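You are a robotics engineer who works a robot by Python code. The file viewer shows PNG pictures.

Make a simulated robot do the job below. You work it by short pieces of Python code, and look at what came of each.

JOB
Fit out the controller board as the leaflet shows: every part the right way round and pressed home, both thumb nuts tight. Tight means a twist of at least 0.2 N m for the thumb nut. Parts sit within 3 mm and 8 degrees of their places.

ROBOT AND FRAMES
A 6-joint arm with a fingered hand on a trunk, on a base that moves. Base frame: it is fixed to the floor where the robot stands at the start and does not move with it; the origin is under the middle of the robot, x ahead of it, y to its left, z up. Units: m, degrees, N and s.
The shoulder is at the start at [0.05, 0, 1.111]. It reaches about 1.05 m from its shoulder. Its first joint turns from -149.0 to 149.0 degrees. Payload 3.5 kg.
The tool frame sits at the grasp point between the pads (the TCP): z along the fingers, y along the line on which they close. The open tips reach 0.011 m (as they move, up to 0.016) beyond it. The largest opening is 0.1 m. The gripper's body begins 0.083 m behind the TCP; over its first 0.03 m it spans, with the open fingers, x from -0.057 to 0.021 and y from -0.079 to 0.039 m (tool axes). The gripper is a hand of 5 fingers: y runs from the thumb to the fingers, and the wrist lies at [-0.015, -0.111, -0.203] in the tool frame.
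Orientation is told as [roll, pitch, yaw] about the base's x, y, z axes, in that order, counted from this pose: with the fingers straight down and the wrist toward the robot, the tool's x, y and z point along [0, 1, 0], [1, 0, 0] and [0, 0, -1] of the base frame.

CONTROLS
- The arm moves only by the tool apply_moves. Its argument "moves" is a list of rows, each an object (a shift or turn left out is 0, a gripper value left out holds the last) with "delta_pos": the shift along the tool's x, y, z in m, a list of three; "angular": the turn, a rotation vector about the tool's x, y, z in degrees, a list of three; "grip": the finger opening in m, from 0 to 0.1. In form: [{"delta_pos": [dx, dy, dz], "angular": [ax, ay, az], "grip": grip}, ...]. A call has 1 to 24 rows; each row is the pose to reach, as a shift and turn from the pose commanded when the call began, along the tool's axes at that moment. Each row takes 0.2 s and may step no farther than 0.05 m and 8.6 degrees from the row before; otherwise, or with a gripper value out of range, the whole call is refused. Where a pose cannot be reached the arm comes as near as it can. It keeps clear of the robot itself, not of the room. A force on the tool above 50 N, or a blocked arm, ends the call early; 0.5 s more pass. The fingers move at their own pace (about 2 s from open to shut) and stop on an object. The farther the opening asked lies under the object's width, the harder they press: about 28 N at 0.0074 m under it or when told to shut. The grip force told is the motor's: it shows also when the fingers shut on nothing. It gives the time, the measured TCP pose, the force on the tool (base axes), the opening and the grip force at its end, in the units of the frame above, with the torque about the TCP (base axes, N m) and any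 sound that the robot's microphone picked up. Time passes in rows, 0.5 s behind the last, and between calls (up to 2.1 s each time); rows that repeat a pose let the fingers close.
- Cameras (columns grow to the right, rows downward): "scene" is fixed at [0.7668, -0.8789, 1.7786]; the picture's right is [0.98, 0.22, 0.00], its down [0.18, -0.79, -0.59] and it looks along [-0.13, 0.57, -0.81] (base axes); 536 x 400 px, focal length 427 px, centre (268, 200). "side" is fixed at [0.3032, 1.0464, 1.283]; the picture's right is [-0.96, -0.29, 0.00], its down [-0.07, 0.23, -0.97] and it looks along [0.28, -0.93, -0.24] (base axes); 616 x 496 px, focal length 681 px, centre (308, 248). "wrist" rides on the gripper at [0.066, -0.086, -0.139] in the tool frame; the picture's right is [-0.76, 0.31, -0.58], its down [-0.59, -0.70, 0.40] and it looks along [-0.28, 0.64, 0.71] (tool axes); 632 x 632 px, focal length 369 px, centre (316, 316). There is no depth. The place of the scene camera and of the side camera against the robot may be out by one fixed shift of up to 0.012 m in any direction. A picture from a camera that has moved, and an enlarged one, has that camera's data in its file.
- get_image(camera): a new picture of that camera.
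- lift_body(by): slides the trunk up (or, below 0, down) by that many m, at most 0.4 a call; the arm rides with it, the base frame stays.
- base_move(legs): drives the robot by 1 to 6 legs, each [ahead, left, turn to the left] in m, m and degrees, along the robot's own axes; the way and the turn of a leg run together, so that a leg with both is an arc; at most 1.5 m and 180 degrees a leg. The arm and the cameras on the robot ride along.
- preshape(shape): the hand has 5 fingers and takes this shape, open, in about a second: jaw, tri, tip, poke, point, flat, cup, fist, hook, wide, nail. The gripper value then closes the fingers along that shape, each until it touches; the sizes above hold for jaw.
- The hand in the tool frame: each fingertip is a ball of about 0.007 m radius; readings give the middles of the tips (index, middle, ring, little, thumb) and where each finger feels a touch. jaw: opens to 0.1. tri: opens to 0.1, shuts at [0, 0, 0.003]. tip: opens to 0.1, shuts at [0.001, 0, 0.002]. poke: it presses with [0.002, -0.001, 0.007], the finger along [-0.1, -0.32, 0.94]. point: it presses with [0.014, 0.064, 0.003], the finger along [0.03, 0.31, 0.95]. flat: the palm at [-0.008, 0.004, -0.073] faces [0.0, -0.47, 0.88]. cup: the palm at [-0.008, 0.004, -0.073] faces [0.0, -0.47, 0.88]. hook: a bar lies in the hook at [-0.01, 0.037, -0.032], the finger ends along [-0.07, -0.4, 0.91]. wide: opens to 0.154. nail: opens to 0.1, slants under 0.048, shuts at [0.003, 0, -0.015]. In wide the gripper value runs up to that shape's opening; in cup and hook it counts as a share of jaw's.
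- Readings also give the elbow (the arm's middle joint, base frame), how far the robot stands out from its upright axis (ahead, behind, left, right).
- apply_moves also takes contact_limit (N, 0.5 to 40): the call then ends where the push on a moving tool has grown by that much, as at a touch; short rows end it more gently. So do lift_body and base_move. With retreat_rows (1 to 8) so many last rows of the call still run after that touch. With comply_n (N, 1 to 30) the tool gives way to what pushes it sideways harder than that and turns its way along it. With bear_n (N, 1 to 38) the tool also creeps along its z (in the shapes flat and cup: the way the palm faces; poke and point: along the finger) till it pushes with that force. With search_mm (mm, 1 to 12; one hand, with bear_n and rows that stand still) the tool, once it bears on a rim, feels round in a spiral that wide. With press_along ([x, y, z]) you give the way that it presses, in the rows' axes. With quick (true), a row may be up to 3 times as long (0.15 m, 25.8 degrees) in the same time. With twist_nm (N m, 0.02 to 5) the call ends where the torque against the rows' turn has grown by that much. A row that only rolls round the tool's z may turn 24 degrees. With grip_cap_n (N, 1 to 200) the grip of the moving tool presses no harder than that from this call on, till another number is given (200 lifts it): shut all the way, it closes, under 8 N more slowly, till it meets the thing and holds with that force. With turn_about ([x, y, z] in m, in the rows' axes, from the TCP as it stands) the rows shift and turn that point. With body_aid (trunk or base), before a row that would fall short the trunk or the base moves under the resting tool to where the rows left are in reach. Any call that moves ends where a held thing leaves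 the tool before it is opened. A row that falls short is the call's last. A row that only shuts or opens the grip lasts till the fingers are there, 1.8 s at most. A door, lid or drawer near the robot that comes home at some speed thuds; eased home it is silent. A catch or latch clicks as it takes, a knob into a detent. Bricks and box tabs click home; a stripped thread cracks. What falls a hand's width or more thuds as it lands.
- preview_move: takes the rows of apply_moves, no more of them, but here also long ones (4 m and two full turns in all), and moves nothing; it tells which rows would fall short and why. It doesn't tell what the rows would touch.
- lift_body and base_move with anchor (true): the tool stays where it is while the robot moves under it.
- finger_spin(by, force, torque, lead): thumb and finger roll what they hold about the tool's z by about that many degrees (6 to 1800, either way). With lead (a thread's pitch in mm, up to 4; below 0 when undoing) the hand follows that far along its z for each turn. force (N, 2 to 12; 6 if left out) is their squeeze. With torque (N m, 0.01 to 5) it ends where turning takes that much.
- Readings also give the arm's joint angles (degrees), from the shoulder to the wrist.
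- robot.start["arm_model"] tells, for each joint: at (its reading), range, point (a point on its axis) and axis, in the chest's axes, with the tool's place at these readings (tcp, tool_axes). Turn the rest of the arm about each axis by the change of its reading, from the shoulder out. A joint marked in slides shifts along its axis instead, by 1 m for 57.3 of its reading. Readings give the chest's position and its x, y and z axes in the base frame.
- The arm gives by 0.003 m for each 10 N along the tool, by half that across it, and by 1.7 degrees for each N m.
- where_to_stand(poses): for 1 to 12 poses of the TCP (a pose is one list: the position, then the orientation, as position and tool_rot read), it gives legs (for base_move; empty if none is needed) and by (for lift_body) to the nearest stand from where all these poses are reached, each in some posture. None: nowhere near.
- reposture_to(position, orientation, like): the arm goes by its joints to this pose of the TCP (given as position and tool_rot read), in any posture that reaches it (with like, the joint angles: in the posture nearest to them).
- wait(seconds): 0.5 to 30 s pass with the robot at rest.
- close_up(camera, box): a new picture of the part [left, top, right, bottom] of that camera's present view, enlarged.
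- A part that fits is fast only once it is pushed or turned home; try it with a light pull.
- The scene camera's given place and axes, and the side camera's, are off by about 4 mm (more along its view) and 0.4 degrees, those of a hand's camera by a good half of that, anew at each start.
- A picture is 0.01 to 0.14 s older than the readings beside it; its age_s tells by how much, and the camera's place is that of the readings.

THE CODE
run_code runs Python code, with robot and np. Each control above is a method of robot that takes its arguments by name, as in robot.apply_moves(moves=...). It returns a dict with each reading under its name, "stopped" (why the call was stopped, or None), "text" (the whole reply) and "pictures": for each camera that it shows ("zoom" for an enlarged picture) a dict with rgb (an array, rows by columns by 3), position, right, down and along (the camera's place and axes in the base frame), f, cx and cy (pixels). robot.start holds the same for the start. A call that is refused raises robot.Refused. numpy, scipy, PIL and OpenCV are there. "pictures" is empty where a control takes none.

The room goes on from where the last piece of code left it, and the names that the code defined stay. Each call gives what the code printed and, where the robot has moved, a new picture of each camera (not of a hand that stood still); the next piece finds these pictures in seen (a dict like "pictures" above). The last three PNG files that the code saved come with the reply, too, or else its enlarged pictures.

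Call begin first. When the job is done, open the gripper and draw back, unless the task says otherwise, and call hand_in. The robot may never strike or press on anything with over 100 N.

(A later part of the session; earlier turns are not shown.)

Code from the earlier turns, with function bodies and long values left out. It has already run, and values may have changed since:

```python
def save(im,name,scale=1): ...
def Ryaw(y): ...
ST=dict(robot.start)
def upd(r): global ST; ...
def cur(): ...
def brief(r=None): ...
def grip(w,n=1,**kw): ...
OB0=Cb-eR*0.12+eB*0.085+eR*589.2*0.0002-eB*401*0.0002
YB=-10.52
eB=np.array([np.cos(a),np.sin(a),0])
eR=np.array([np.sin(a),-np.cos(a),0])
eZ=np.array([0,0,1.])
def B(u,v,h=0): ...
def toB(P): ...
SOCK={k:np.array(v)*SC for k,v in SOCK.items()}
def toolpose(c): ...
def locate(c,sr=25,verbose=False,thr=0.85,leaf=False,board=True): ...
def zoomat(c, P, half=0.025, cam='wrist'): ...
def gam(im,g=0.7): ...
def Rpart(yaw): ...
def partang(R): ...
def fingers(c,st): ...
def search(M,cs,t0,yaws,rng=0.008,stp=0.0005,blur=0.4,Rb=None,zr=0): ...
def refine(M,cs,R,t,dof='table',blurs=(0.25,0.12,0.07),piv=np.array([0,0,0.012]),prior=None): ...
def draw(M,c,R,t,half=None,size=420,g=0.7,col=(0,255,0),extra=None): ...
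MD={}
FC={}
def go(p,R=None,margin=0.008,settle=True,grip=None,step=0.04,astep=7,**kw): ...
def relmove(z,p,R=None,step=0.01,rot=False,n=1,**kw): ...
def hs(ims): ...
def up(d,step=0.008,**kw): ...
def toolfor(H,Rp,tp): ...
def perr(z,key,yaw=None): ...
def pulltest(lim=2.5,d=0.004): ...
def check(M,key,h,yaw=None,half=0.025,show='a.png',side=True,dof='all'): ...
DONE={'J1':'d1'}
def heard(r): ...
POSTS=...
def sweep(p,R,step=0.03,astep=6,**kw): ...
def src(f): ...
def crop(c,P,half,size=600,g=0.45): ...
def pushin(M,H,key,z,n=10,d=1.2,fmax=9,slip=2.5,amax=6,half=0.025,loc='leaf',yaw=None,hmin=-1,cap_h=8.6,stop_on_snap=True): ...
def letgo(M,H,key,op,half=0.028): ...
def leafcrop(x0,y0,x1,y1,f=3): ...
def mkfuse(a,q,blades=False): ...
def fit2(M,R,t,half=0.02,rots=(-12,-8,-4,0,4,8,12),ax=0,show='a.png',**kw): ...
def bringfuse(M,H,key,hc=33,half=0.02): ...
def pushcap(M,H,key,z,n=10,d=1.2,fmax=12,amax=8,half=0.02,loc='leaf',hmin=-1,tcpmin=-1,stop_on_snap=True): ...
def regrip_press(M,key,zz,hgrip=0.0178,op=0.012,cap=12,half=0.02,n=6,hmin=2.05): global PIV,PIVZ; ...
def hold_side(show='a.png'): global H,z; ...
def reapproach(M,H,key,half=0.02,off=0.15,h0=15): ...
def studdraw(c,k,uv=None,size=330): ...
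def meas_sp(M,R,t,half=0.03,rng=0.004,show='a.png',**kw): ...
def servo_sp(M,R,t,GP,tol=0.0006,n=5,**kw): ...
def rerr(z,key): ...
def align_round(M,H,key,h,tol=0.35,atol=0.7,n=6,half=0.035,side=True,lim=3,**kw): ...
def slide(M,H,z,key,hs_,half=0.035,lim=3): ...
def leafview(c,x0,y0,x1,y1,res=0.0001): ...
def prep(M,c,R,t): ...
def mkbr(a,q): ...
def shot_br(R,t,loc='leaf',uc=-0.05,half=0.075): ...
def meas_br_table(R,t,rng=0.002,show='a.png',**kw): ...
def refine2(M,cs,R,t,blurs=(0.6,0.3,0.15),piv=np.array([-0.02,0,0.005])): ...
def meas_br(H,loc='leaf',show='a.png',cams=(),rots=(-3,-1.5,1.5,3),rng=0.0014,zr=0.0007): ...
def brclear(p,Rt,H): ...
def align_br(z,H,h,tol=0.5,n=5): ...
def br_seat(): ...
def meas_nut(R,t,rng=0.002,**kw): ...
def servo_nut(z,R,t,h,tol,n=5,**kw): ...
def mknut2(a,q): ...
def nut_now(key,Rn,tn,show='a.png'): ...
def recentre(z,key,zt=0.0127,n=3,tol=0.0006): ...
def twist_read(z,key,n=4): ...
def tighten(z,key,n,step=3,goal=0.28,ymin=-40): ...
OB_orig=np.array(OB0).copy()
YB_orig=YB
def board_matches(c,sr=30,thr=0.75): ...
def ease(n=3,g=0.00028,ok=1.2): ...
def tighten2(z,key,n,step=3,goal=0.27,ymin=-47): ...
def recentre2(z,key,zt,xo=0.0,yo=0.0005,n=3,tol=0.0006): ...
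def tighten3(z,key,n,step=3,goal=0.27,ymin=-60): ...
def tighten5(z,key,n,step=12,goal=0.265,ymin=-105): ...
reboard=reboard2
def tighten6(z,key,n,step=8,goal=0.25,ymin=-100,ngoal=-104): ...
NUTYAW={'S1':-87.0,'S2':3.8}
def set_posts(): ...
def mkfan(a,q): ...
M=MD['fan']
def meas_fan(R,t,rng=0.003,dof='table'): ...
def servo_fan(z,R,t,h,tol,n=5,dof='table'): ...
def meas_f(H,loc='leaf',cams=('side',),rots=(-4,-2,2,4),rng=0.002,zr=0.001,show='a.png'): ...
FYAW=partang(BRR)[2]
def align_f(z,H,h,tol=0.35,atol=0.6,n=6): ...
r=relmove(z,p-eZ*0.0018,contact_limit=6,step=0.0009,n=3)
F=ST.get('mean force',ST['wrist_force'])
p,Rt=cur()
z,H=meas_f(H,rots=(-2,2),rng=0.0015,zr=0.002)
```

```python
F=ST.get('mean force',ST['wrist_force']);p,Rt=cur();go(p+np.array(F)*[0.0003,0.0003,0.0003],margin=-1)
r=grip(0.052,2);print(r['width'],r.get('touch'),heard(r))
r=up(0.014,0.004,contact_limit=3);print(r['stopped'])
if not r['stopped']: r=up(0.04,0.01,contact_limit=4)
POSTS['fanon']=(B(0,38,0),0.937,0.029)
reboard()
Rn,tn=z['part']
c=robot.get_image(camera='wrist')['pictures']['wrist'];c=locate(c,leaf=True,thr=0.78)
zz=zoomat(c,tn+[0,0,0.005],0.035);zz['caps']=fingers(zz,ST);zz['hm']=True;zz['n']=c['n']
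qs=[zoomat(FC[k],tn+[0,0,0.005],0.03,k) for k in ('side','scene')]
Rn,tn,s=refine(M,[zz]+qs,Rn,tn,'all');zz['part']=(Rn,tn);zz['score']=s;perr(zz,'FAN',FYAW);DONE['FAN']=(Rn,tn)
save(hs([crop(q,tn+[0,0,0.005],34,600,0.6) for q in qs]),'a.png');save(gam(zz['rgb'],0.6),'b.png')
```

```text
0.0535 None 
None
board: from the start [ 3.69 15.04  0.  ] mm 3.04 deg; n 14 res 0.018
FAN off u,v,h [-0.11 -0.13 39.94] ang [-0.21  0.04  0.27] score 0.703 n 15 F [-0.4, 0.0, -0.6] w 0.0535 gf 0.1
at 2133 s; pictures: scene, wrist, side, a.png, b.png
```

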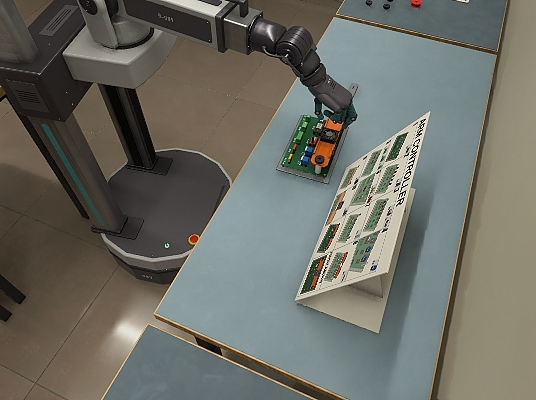

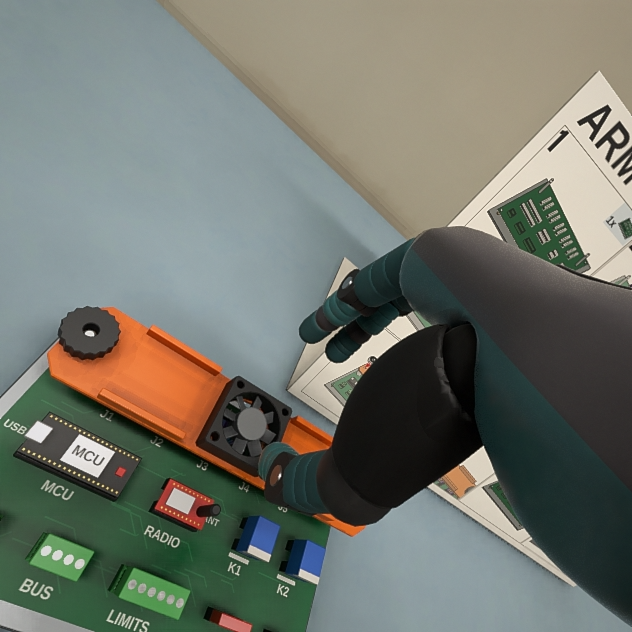

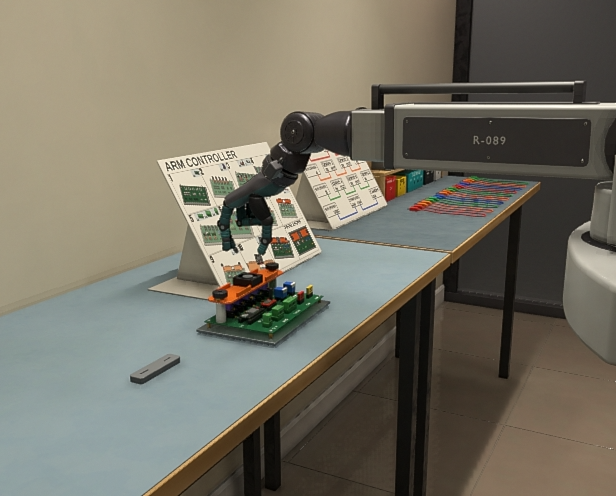

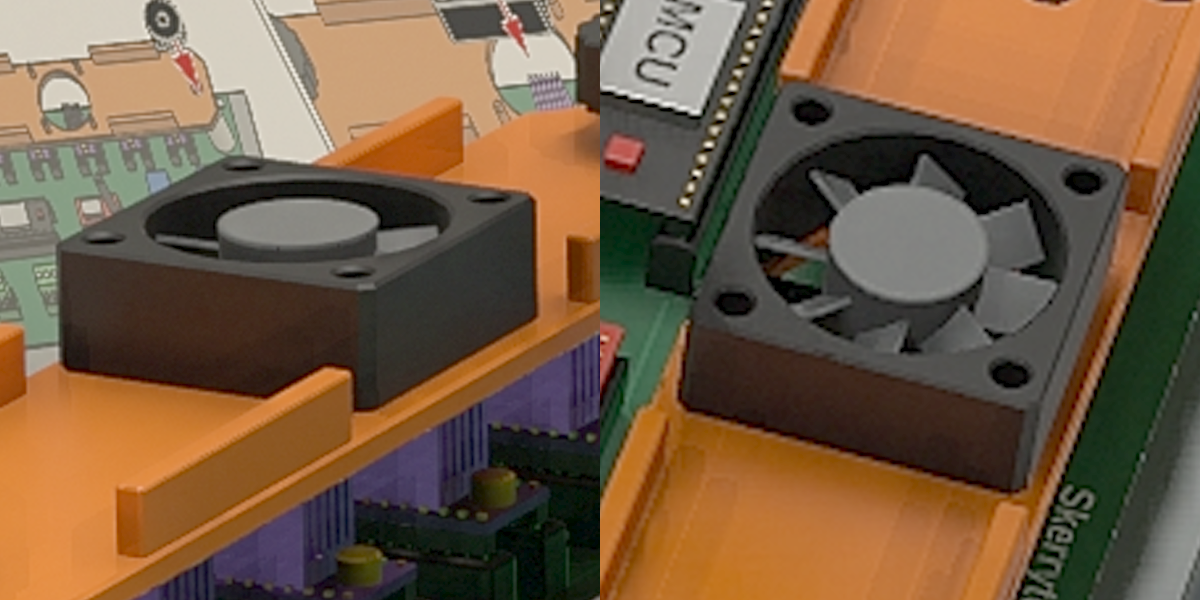

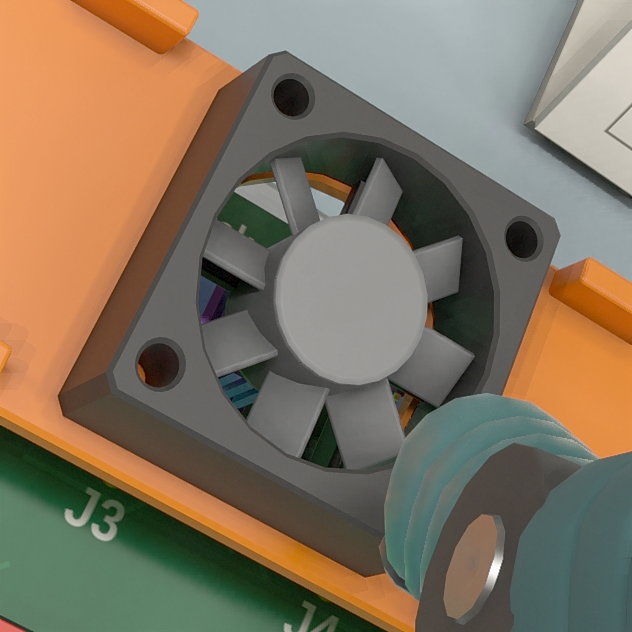

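```python
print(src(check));print(list(MD.keys()),list(DONE.keys()))
p,Rt=cur();go(p+[0,0,0.02],Rt)
Mn=MD['nut']
def nut_angle(key,y0):
    tn=B(*SOCK[key],39.1);cs=[zoomat(FC[k],tn+[0,0,0.008],0.025,k) for k in ('side','scene')]
    b=search(Mn,cs,tn,YB+y0+np.arange(-10,10,1.),0.001,blur=0.3);Rn,t2,s=refine(Mn,cs,b[0][2],b[0][3],'tablez')
    print(key,'angle on board %.1f (was %.1f)'%((partang(Rn)[2]-YB-y0+180)%360-180+y0,y0),'pos',(toB(t2)-[*SOCK[key],0]).round(2),'score %.2f'%s);return hs([draw(Mn,q,Rn,t2,size=330,half=22,g=0.6) for q in cs])
save(hs([nut_angle(k,NUTYAW[k]) for k in ('S1','S2')]),'a.png')
```

```text
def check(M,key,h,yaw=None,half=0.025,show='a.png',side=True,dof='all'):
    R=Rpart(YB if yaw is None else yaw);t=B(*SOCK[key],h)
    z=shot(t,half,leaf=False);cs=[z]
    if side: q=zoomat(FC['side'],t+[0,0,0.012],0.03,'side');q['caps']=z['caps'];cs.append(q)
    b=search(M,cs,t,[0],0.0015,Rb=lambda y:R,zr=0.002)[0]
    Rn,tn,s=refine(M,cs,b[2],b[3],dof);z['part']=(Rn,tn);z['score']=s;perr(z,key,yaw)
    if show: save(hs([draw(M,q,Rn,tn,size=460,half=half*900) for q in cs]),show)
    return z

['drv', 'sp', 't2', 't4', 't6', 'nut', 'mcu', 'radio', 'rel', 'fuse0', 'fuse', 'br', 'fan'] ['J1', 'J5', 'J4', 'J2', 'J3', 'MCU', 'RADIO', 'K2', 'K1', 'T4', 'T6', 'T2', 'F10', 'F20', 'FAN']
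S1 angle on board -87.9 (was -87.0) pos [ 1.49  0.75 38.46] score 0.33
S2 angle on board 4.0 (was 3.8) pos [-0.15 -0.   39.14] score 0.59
at 2134 s; pictures: scene, wrist, side, a.png
```

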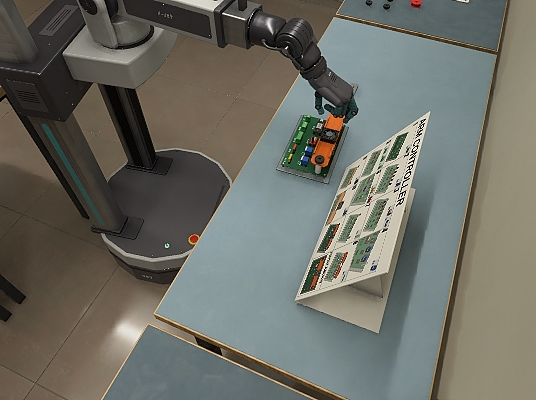

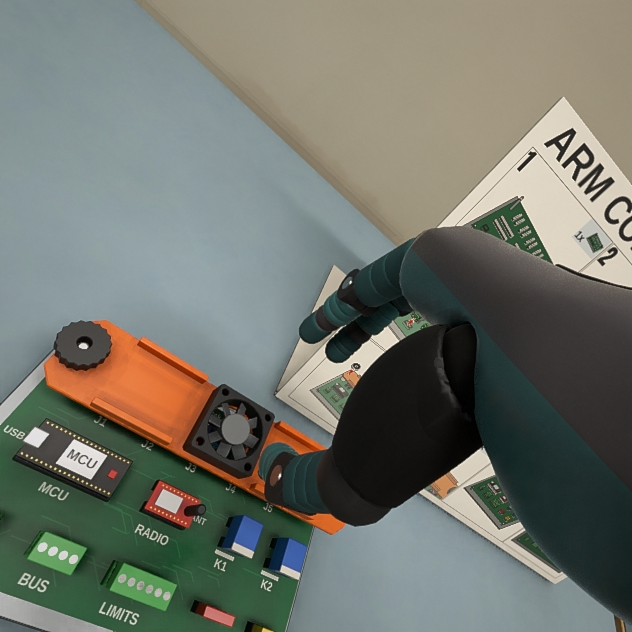

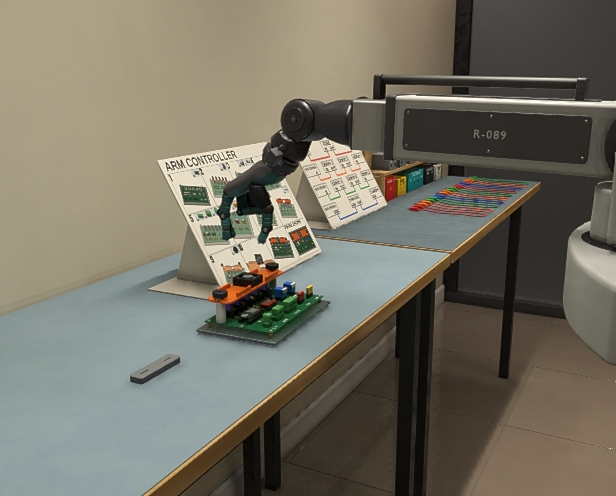

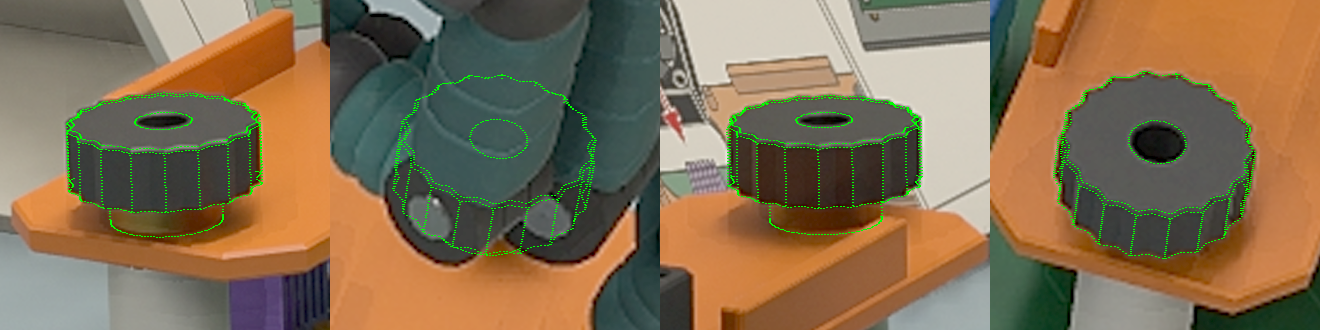

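```python
go(B(55,10,125),Ryaw(-5))
c=robot.get_image(camera='wrist')['pictures']['wrist'];c=locate(c,leaf=True,thr=0.78,verbose=True)
R0b=Rpart(YB_orig);Rnb=Rpart(YB)
mod={'J1':'drv','J2':'drv','J3':'drv','J4':'drv','J5':'drv','MCU':'mcu','RADIO':'radio','K1':'rel','K2':'rel','T2':'t2','T4':'t4','T6':'t6','F10':'fuse','F20':'fuse'}
ims=[]
for k,m in mod.items():
    Rd,td=DONE[k];Re=Rnb@R0b.T@Rd;te=OB0+Rnb@R0b.T@(td-OB_orig);Mk=MD[m];hf=0.035 if k=='MCU' else 0.024
    zz=zoomat(c,te+[0,0,0.01],hf);zz['caps']=fingers(zz,ST);zz['hm']=True;q=zoomat(FC['side'],te+[0,0,0.01],0.03,'side')
    cs=[zz] if k[0]!='J' else [q]
    if k[0]!='J':
        Rn,tn,s=refine(Mk,cs+([q] if k in('MCU','RADIO','T2','T4','T6','F10','K1') else []),Re,te,'xyz')
        print(k,'moved u,v,h',(toB(tn)-toB(te)).round(2),'score %.2f'%s)
    ims.append(draw(Mk,cs[0],Re,te,size=280,half=hf*900,g=0.55))
ims.append(ims[0]*0)
save(np.vstack([hs(ims[:5]),hs(ims[5:10]),hs(ims[10:15])]),'a.png')
```

```text
locate n 25 26 res 0.035 rot [0.135  0.0283 0.0548] mm [-0.4795 -0.8645  0.0577]
Traceback (most recent call last):
  File "code297", line 7, in <module>
    Rd,td=DONE[k];Re=Rnb@R0b.T@Rd;te=OB0+Rnb@R0b.T@(td-OB_orig);Mk=MD[m];hf=0.035 if k=='MCU' else 0.024
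                     ~~~~~~~~~^~~
numpy._core._exceptions._UFuncNoLoopError: ufunc 'matmul' did not contain a loop with signature matching types (dtype('float64'), dtype('<U1')) -> None
at 2135 s; pictures: scene, wrist, side
```

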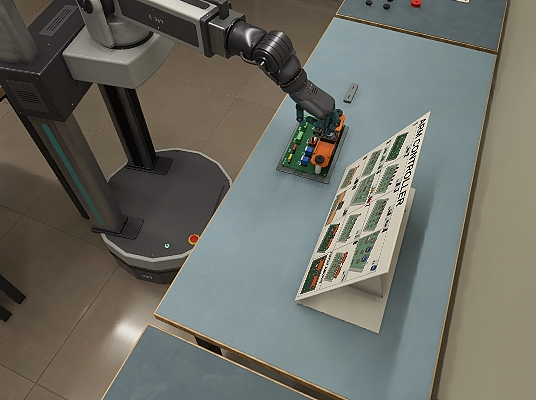

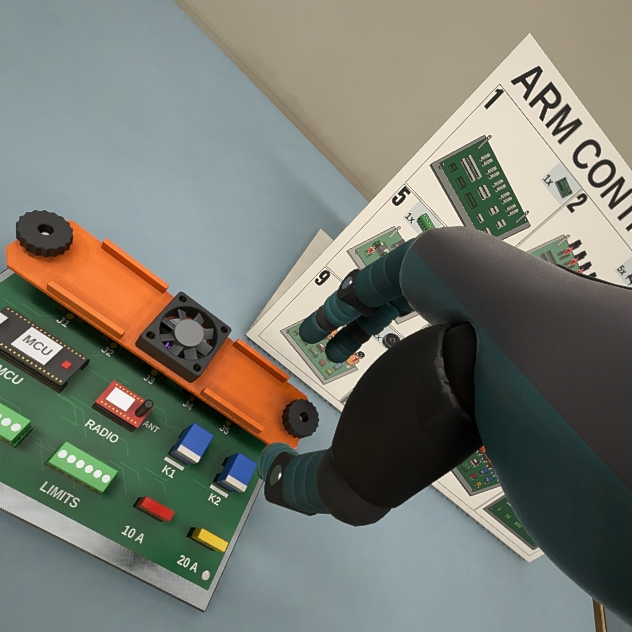

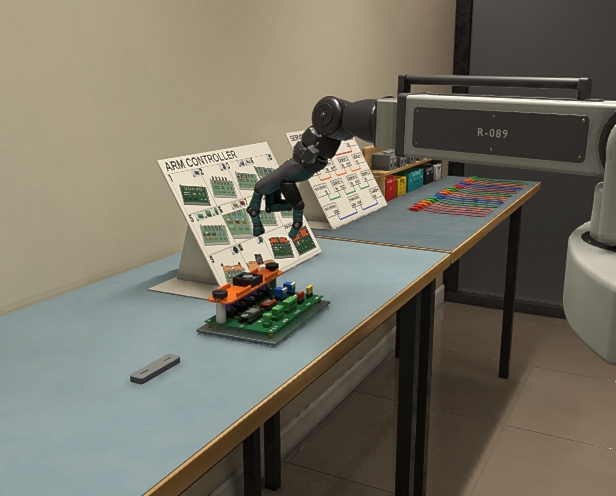

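```python
HS={}
for k,v in DONE.items():
    try: HS[k]=float((v[1][2]-OB_orig[2])*1000)
    except Exception: HS[k]=None
print({k:(None if v is None else round(v,2)) for k,v in HS.items()})
p,Rt=cur();go(p+[0,0,0.03],Rt)
sweep(np.array([0.72,0.30,1.06]),Ryaw(10))
reboard(wrist=False)
ims=[]
for k,m in mod.items():
    Mk=MD[m];hf=0.035 if k=='MCU' else 0.024
    h0=HS[k] if HS[k] is not None else np.mean([HS[j] for j in mod if mod[j]==m and HS[j] is not None] or [0])
    Re=Rpart(YB);te=B(*SOCK[k],h0)
    cs=[zoomat(FC[c_],te+[0,0,0.01],0.03,c_) for c_ in ('side','scene')]
    if k[0]!='J':
        Rn,tn,s=refine(Mk,cs,Re,te,'xyz');print(k,'off u,v',(toB(tn)[:2]-SOCK[k]).round(2),'h %.2f (seated %.2f)'%(toB(tn)[2],h0),'score %.2f'%s)
        ims.append(draw(Mk,cs[1],Re,te,size=280,half=hf*900,g=0.55))
    else: ims.append(draw(Mk,cs[0],Re,te,size=280,half=hf*900,g=0.5))
ims.append(ims[0]*0)
save(np.vstack([hs(ims[:5]),hs(ims[5:10]),hs(ims[10:15])]),'a.png')
nut_angle('S1',NUTYAW['S1']);nut_angle('S2',NUTYAW['S2'])
save(gam(zoomat(FC['scene'],B(0,0,20),0.15,'scene')['rgb'],0.75),'b.png',2)
save(gam(zoomat(FC['side'],B(0,0,20),0.115,'side')['rgb'],0.7),'c.png',1.8)
```

```text
{'J1': None, 'J5': None, 'J4': None, 'J2': None, 'J3': None, 'MCU': 1.88, 'RADIO': 1.91, 'K2': 2.17, 'K1': 2.08, 'T4': 2.34, 'T6': 2.41, 'T2': 2.31, 'F10': 1.89, 'F20': 2.1, 'FAN': 39.94}
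board: from the start [ 3.68 15.04  0.  ] mm 3.04 deg; n 14 res 0.017
MCU off u,v [-0.28 -0.01] h 2.21 (seated 1.88) score 0.37
RADIO off u,v [-0.09 -0.02] h 2.00 (seated 1.91) score 0.46
K1 off u,v [-0.    0.13] h 2.08 (seated 2.08) score 0.62
K2 off u,v [-0.02  0.07] h 2.05 (seated 2.17) score 0.61
T2 off u,v [0.16 0.02] h 2.23 (seated 2.31) score 0.48
T4 off u,v [0.18 0.02] h 2.30 (seated 2.34) score 0.57
T6 off u,v [0.07 0.03] h 2.33 (seated 2.41) score 0.56
F10 off u,v [-0.04 -0.04] h 1.97 (seated 1.89) score 0.58
F20 off u,v [-0.12 -0.05] h 2.07 (seated 2.10) score 0.60
S1 angle on board -87.1 (was -87.0) pos [-0.02 -0.01 39.01] score 0.57
S2 angle on board 4.1 (was 3.8) pos [-0.14  0.02 39.1 ] score 0.60
at 2140 s; pictures: scene, wrist, side, a.png, b.png, c.png
```

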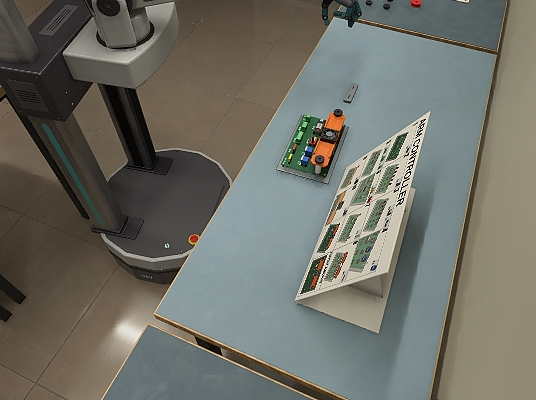

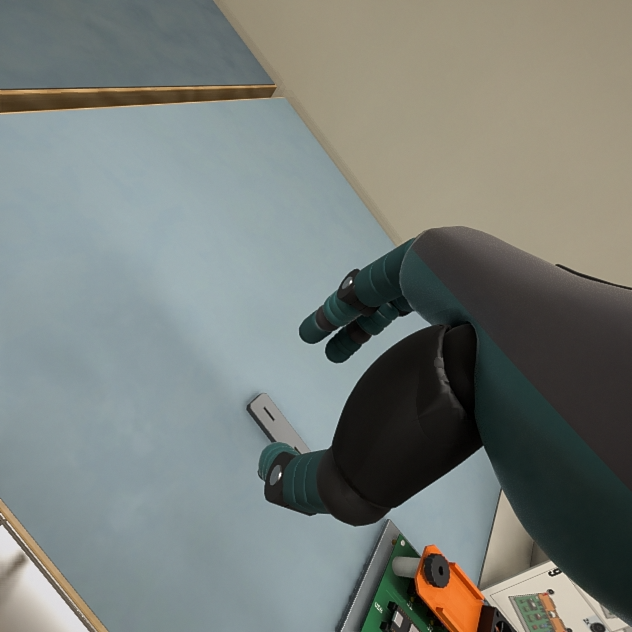

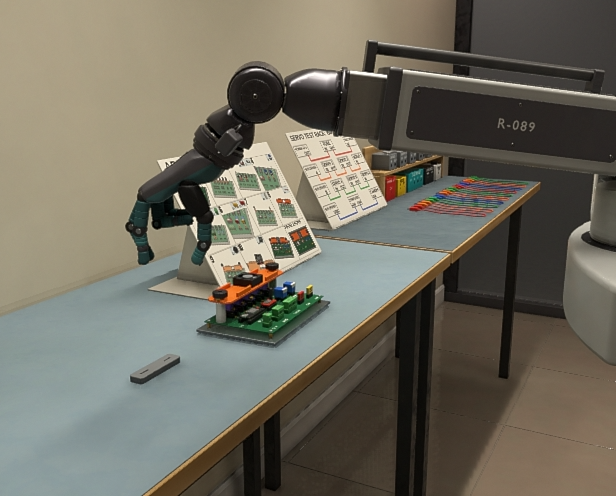

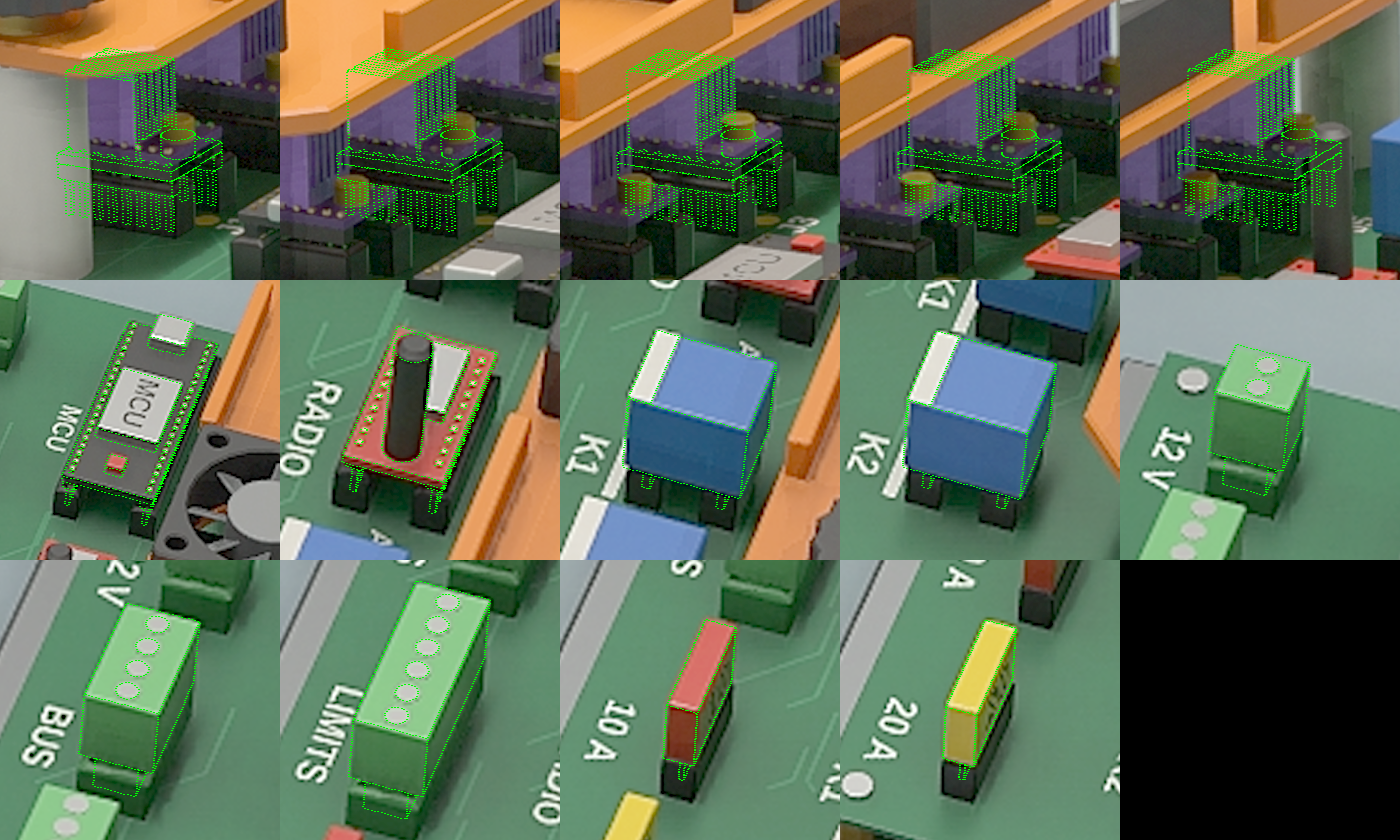

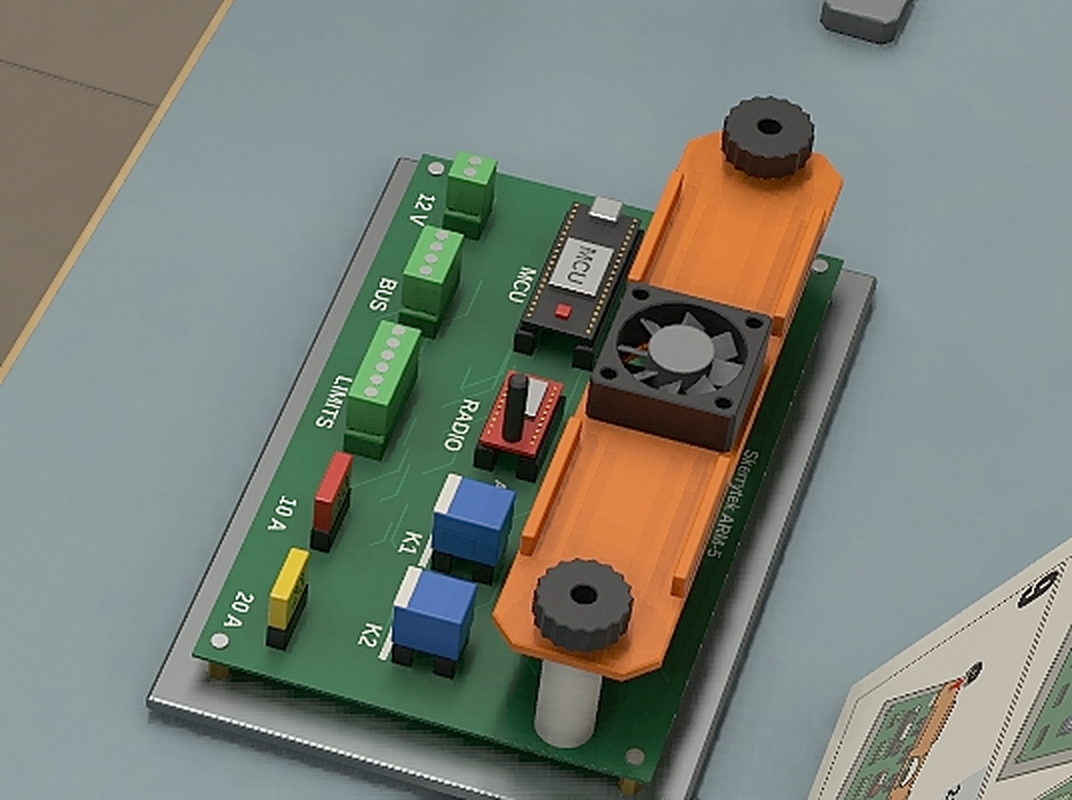

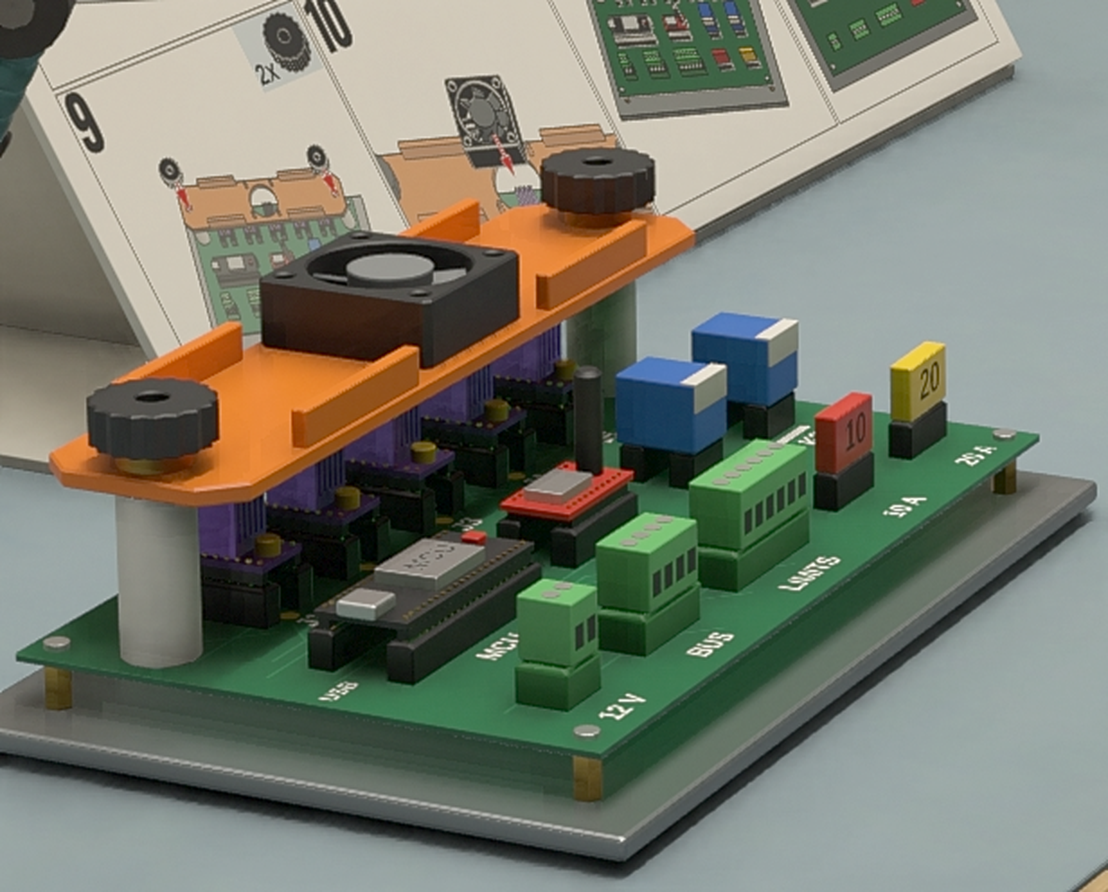

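```python
r=grip(0.09,2);r=upd(robot.wait(seconds=5));brief();print(heard(r))
Md=MD['drv'];kk=(Md.P[:,2]>8.5)&(Md.P[:,2]<16)&(Md.P[:,1]<0)
import copy
Mv=copy.copy(Md);Mv.P,Mv.T,Mv.W=Md.P[kk],Md.T[kk],Md.W[kk];ims=[]
for k in ('J1','J2','J3','J4','J5'):
    q=zoomat(FC['side'],B(*SOCK[k],12),0.03,'side');b=search(Mv,[q],B(*SOCK[k],2),[YB],0.0,stp=0.0001,zr=0.002,blur=0.2)[0]
    print(k,'h %.2f'%toB(b[3])[2],'score %.2f'%b[0]);ims.append(draw(Mv,q,Rpart(YB),B(*SOCK[k],2),size=280,half=18,g=0.45))
save(hs(ims),'a.png')
reboard(wrist=False);nut_angle('S1',NUTYAW['S1']);nut_angle('S2',NUTYAW['S2'])
s0=robot.start['pictures']['scene']['rgb'];s1=robot.get_image(camera='scene')['pictures']['scene']['rgb'];save(hs([s0,s1]),'b.png',1.3)
```

```text
t 2145.8 p [0.7173, 0.3038, 1.0602] rot [0.2, -0.1, 10.0] F [-0.2, -0.2, -0.4] T [0.01, 0.0, -0.04] w 0.09 gf 0.0 stop None

J1 h 2.40 score 0.41
J2 h 2.60 score 0.39
J3 h 2.50 score 0.46
J4 h 2.40 score 0.36
J5 h 2.50 score 0.33
board: from the start [ 3.68 15.04  0.  ] mm 3.04 deg; n 14 res 0.017
S1 angle on board -87.2 (was -87.0) pos [-0.03  0.01 39.02] score 0.57
S2 angle on board 4.0 (was 3.8) pos [-0.13  0.01 39.1 ] score 0.60
at 2146 s; pictures: scene, wrist, side, a.png, b.png
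```

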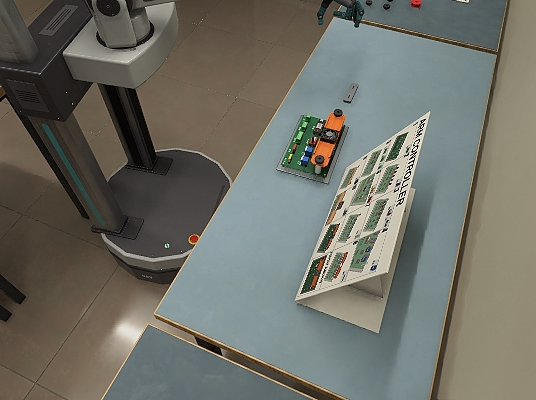

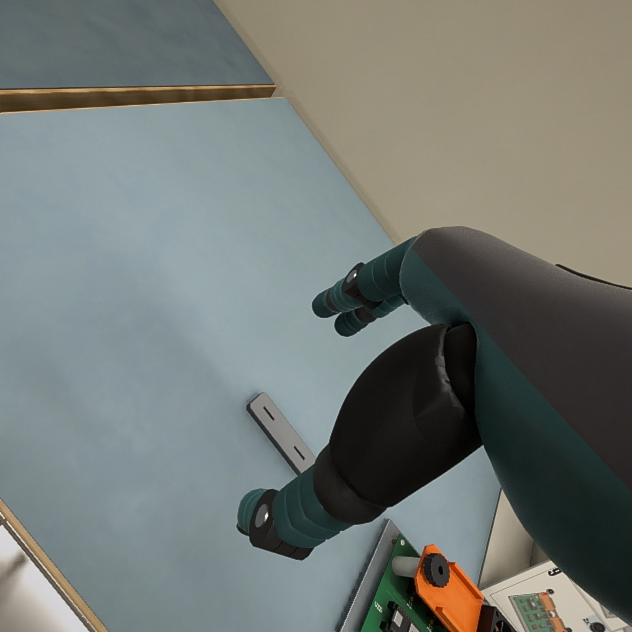

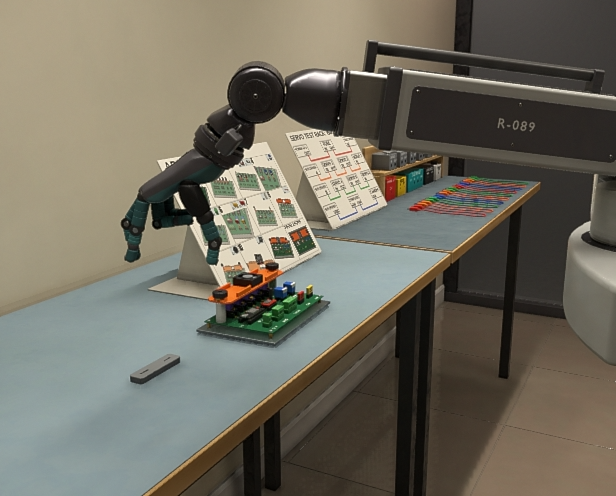

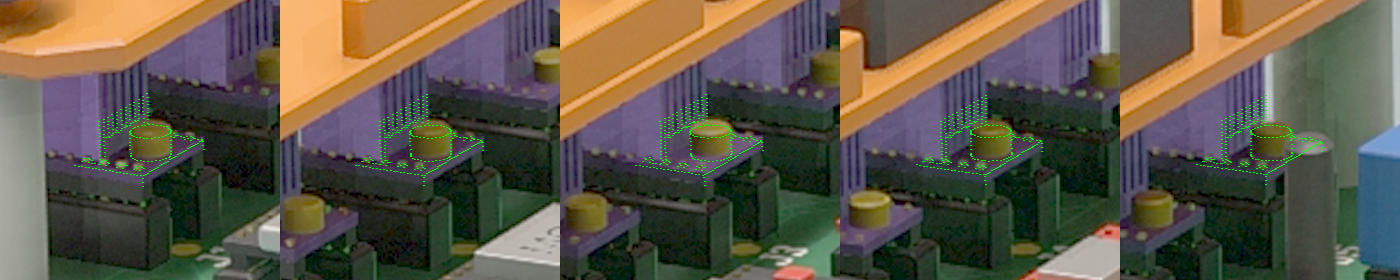

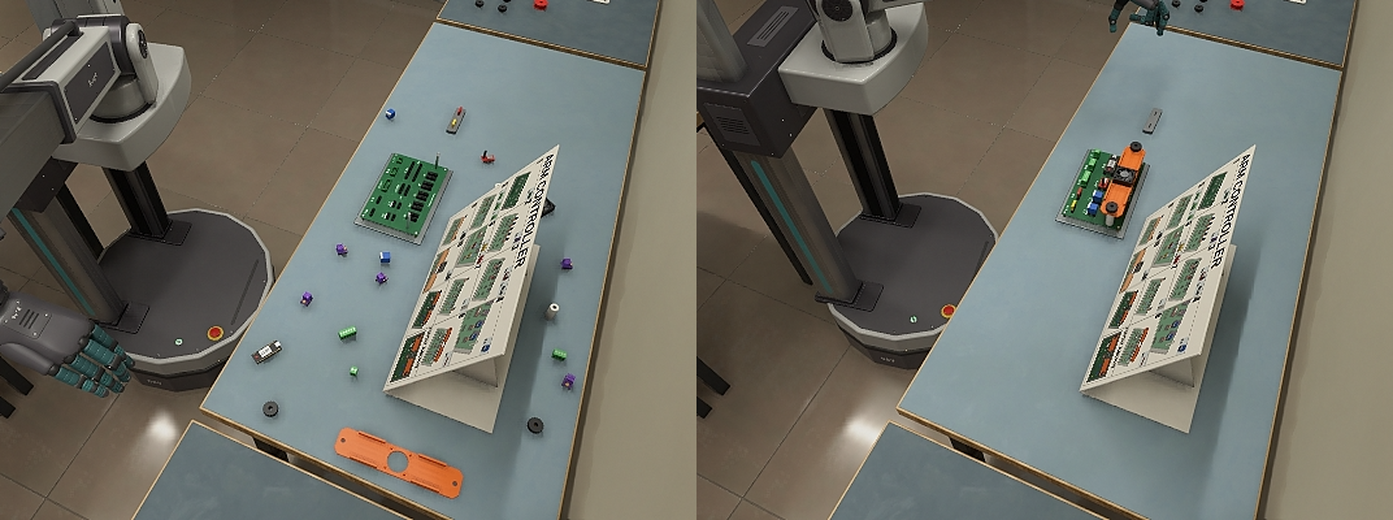

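Request:
hand_in()

```text
Handed in.
```

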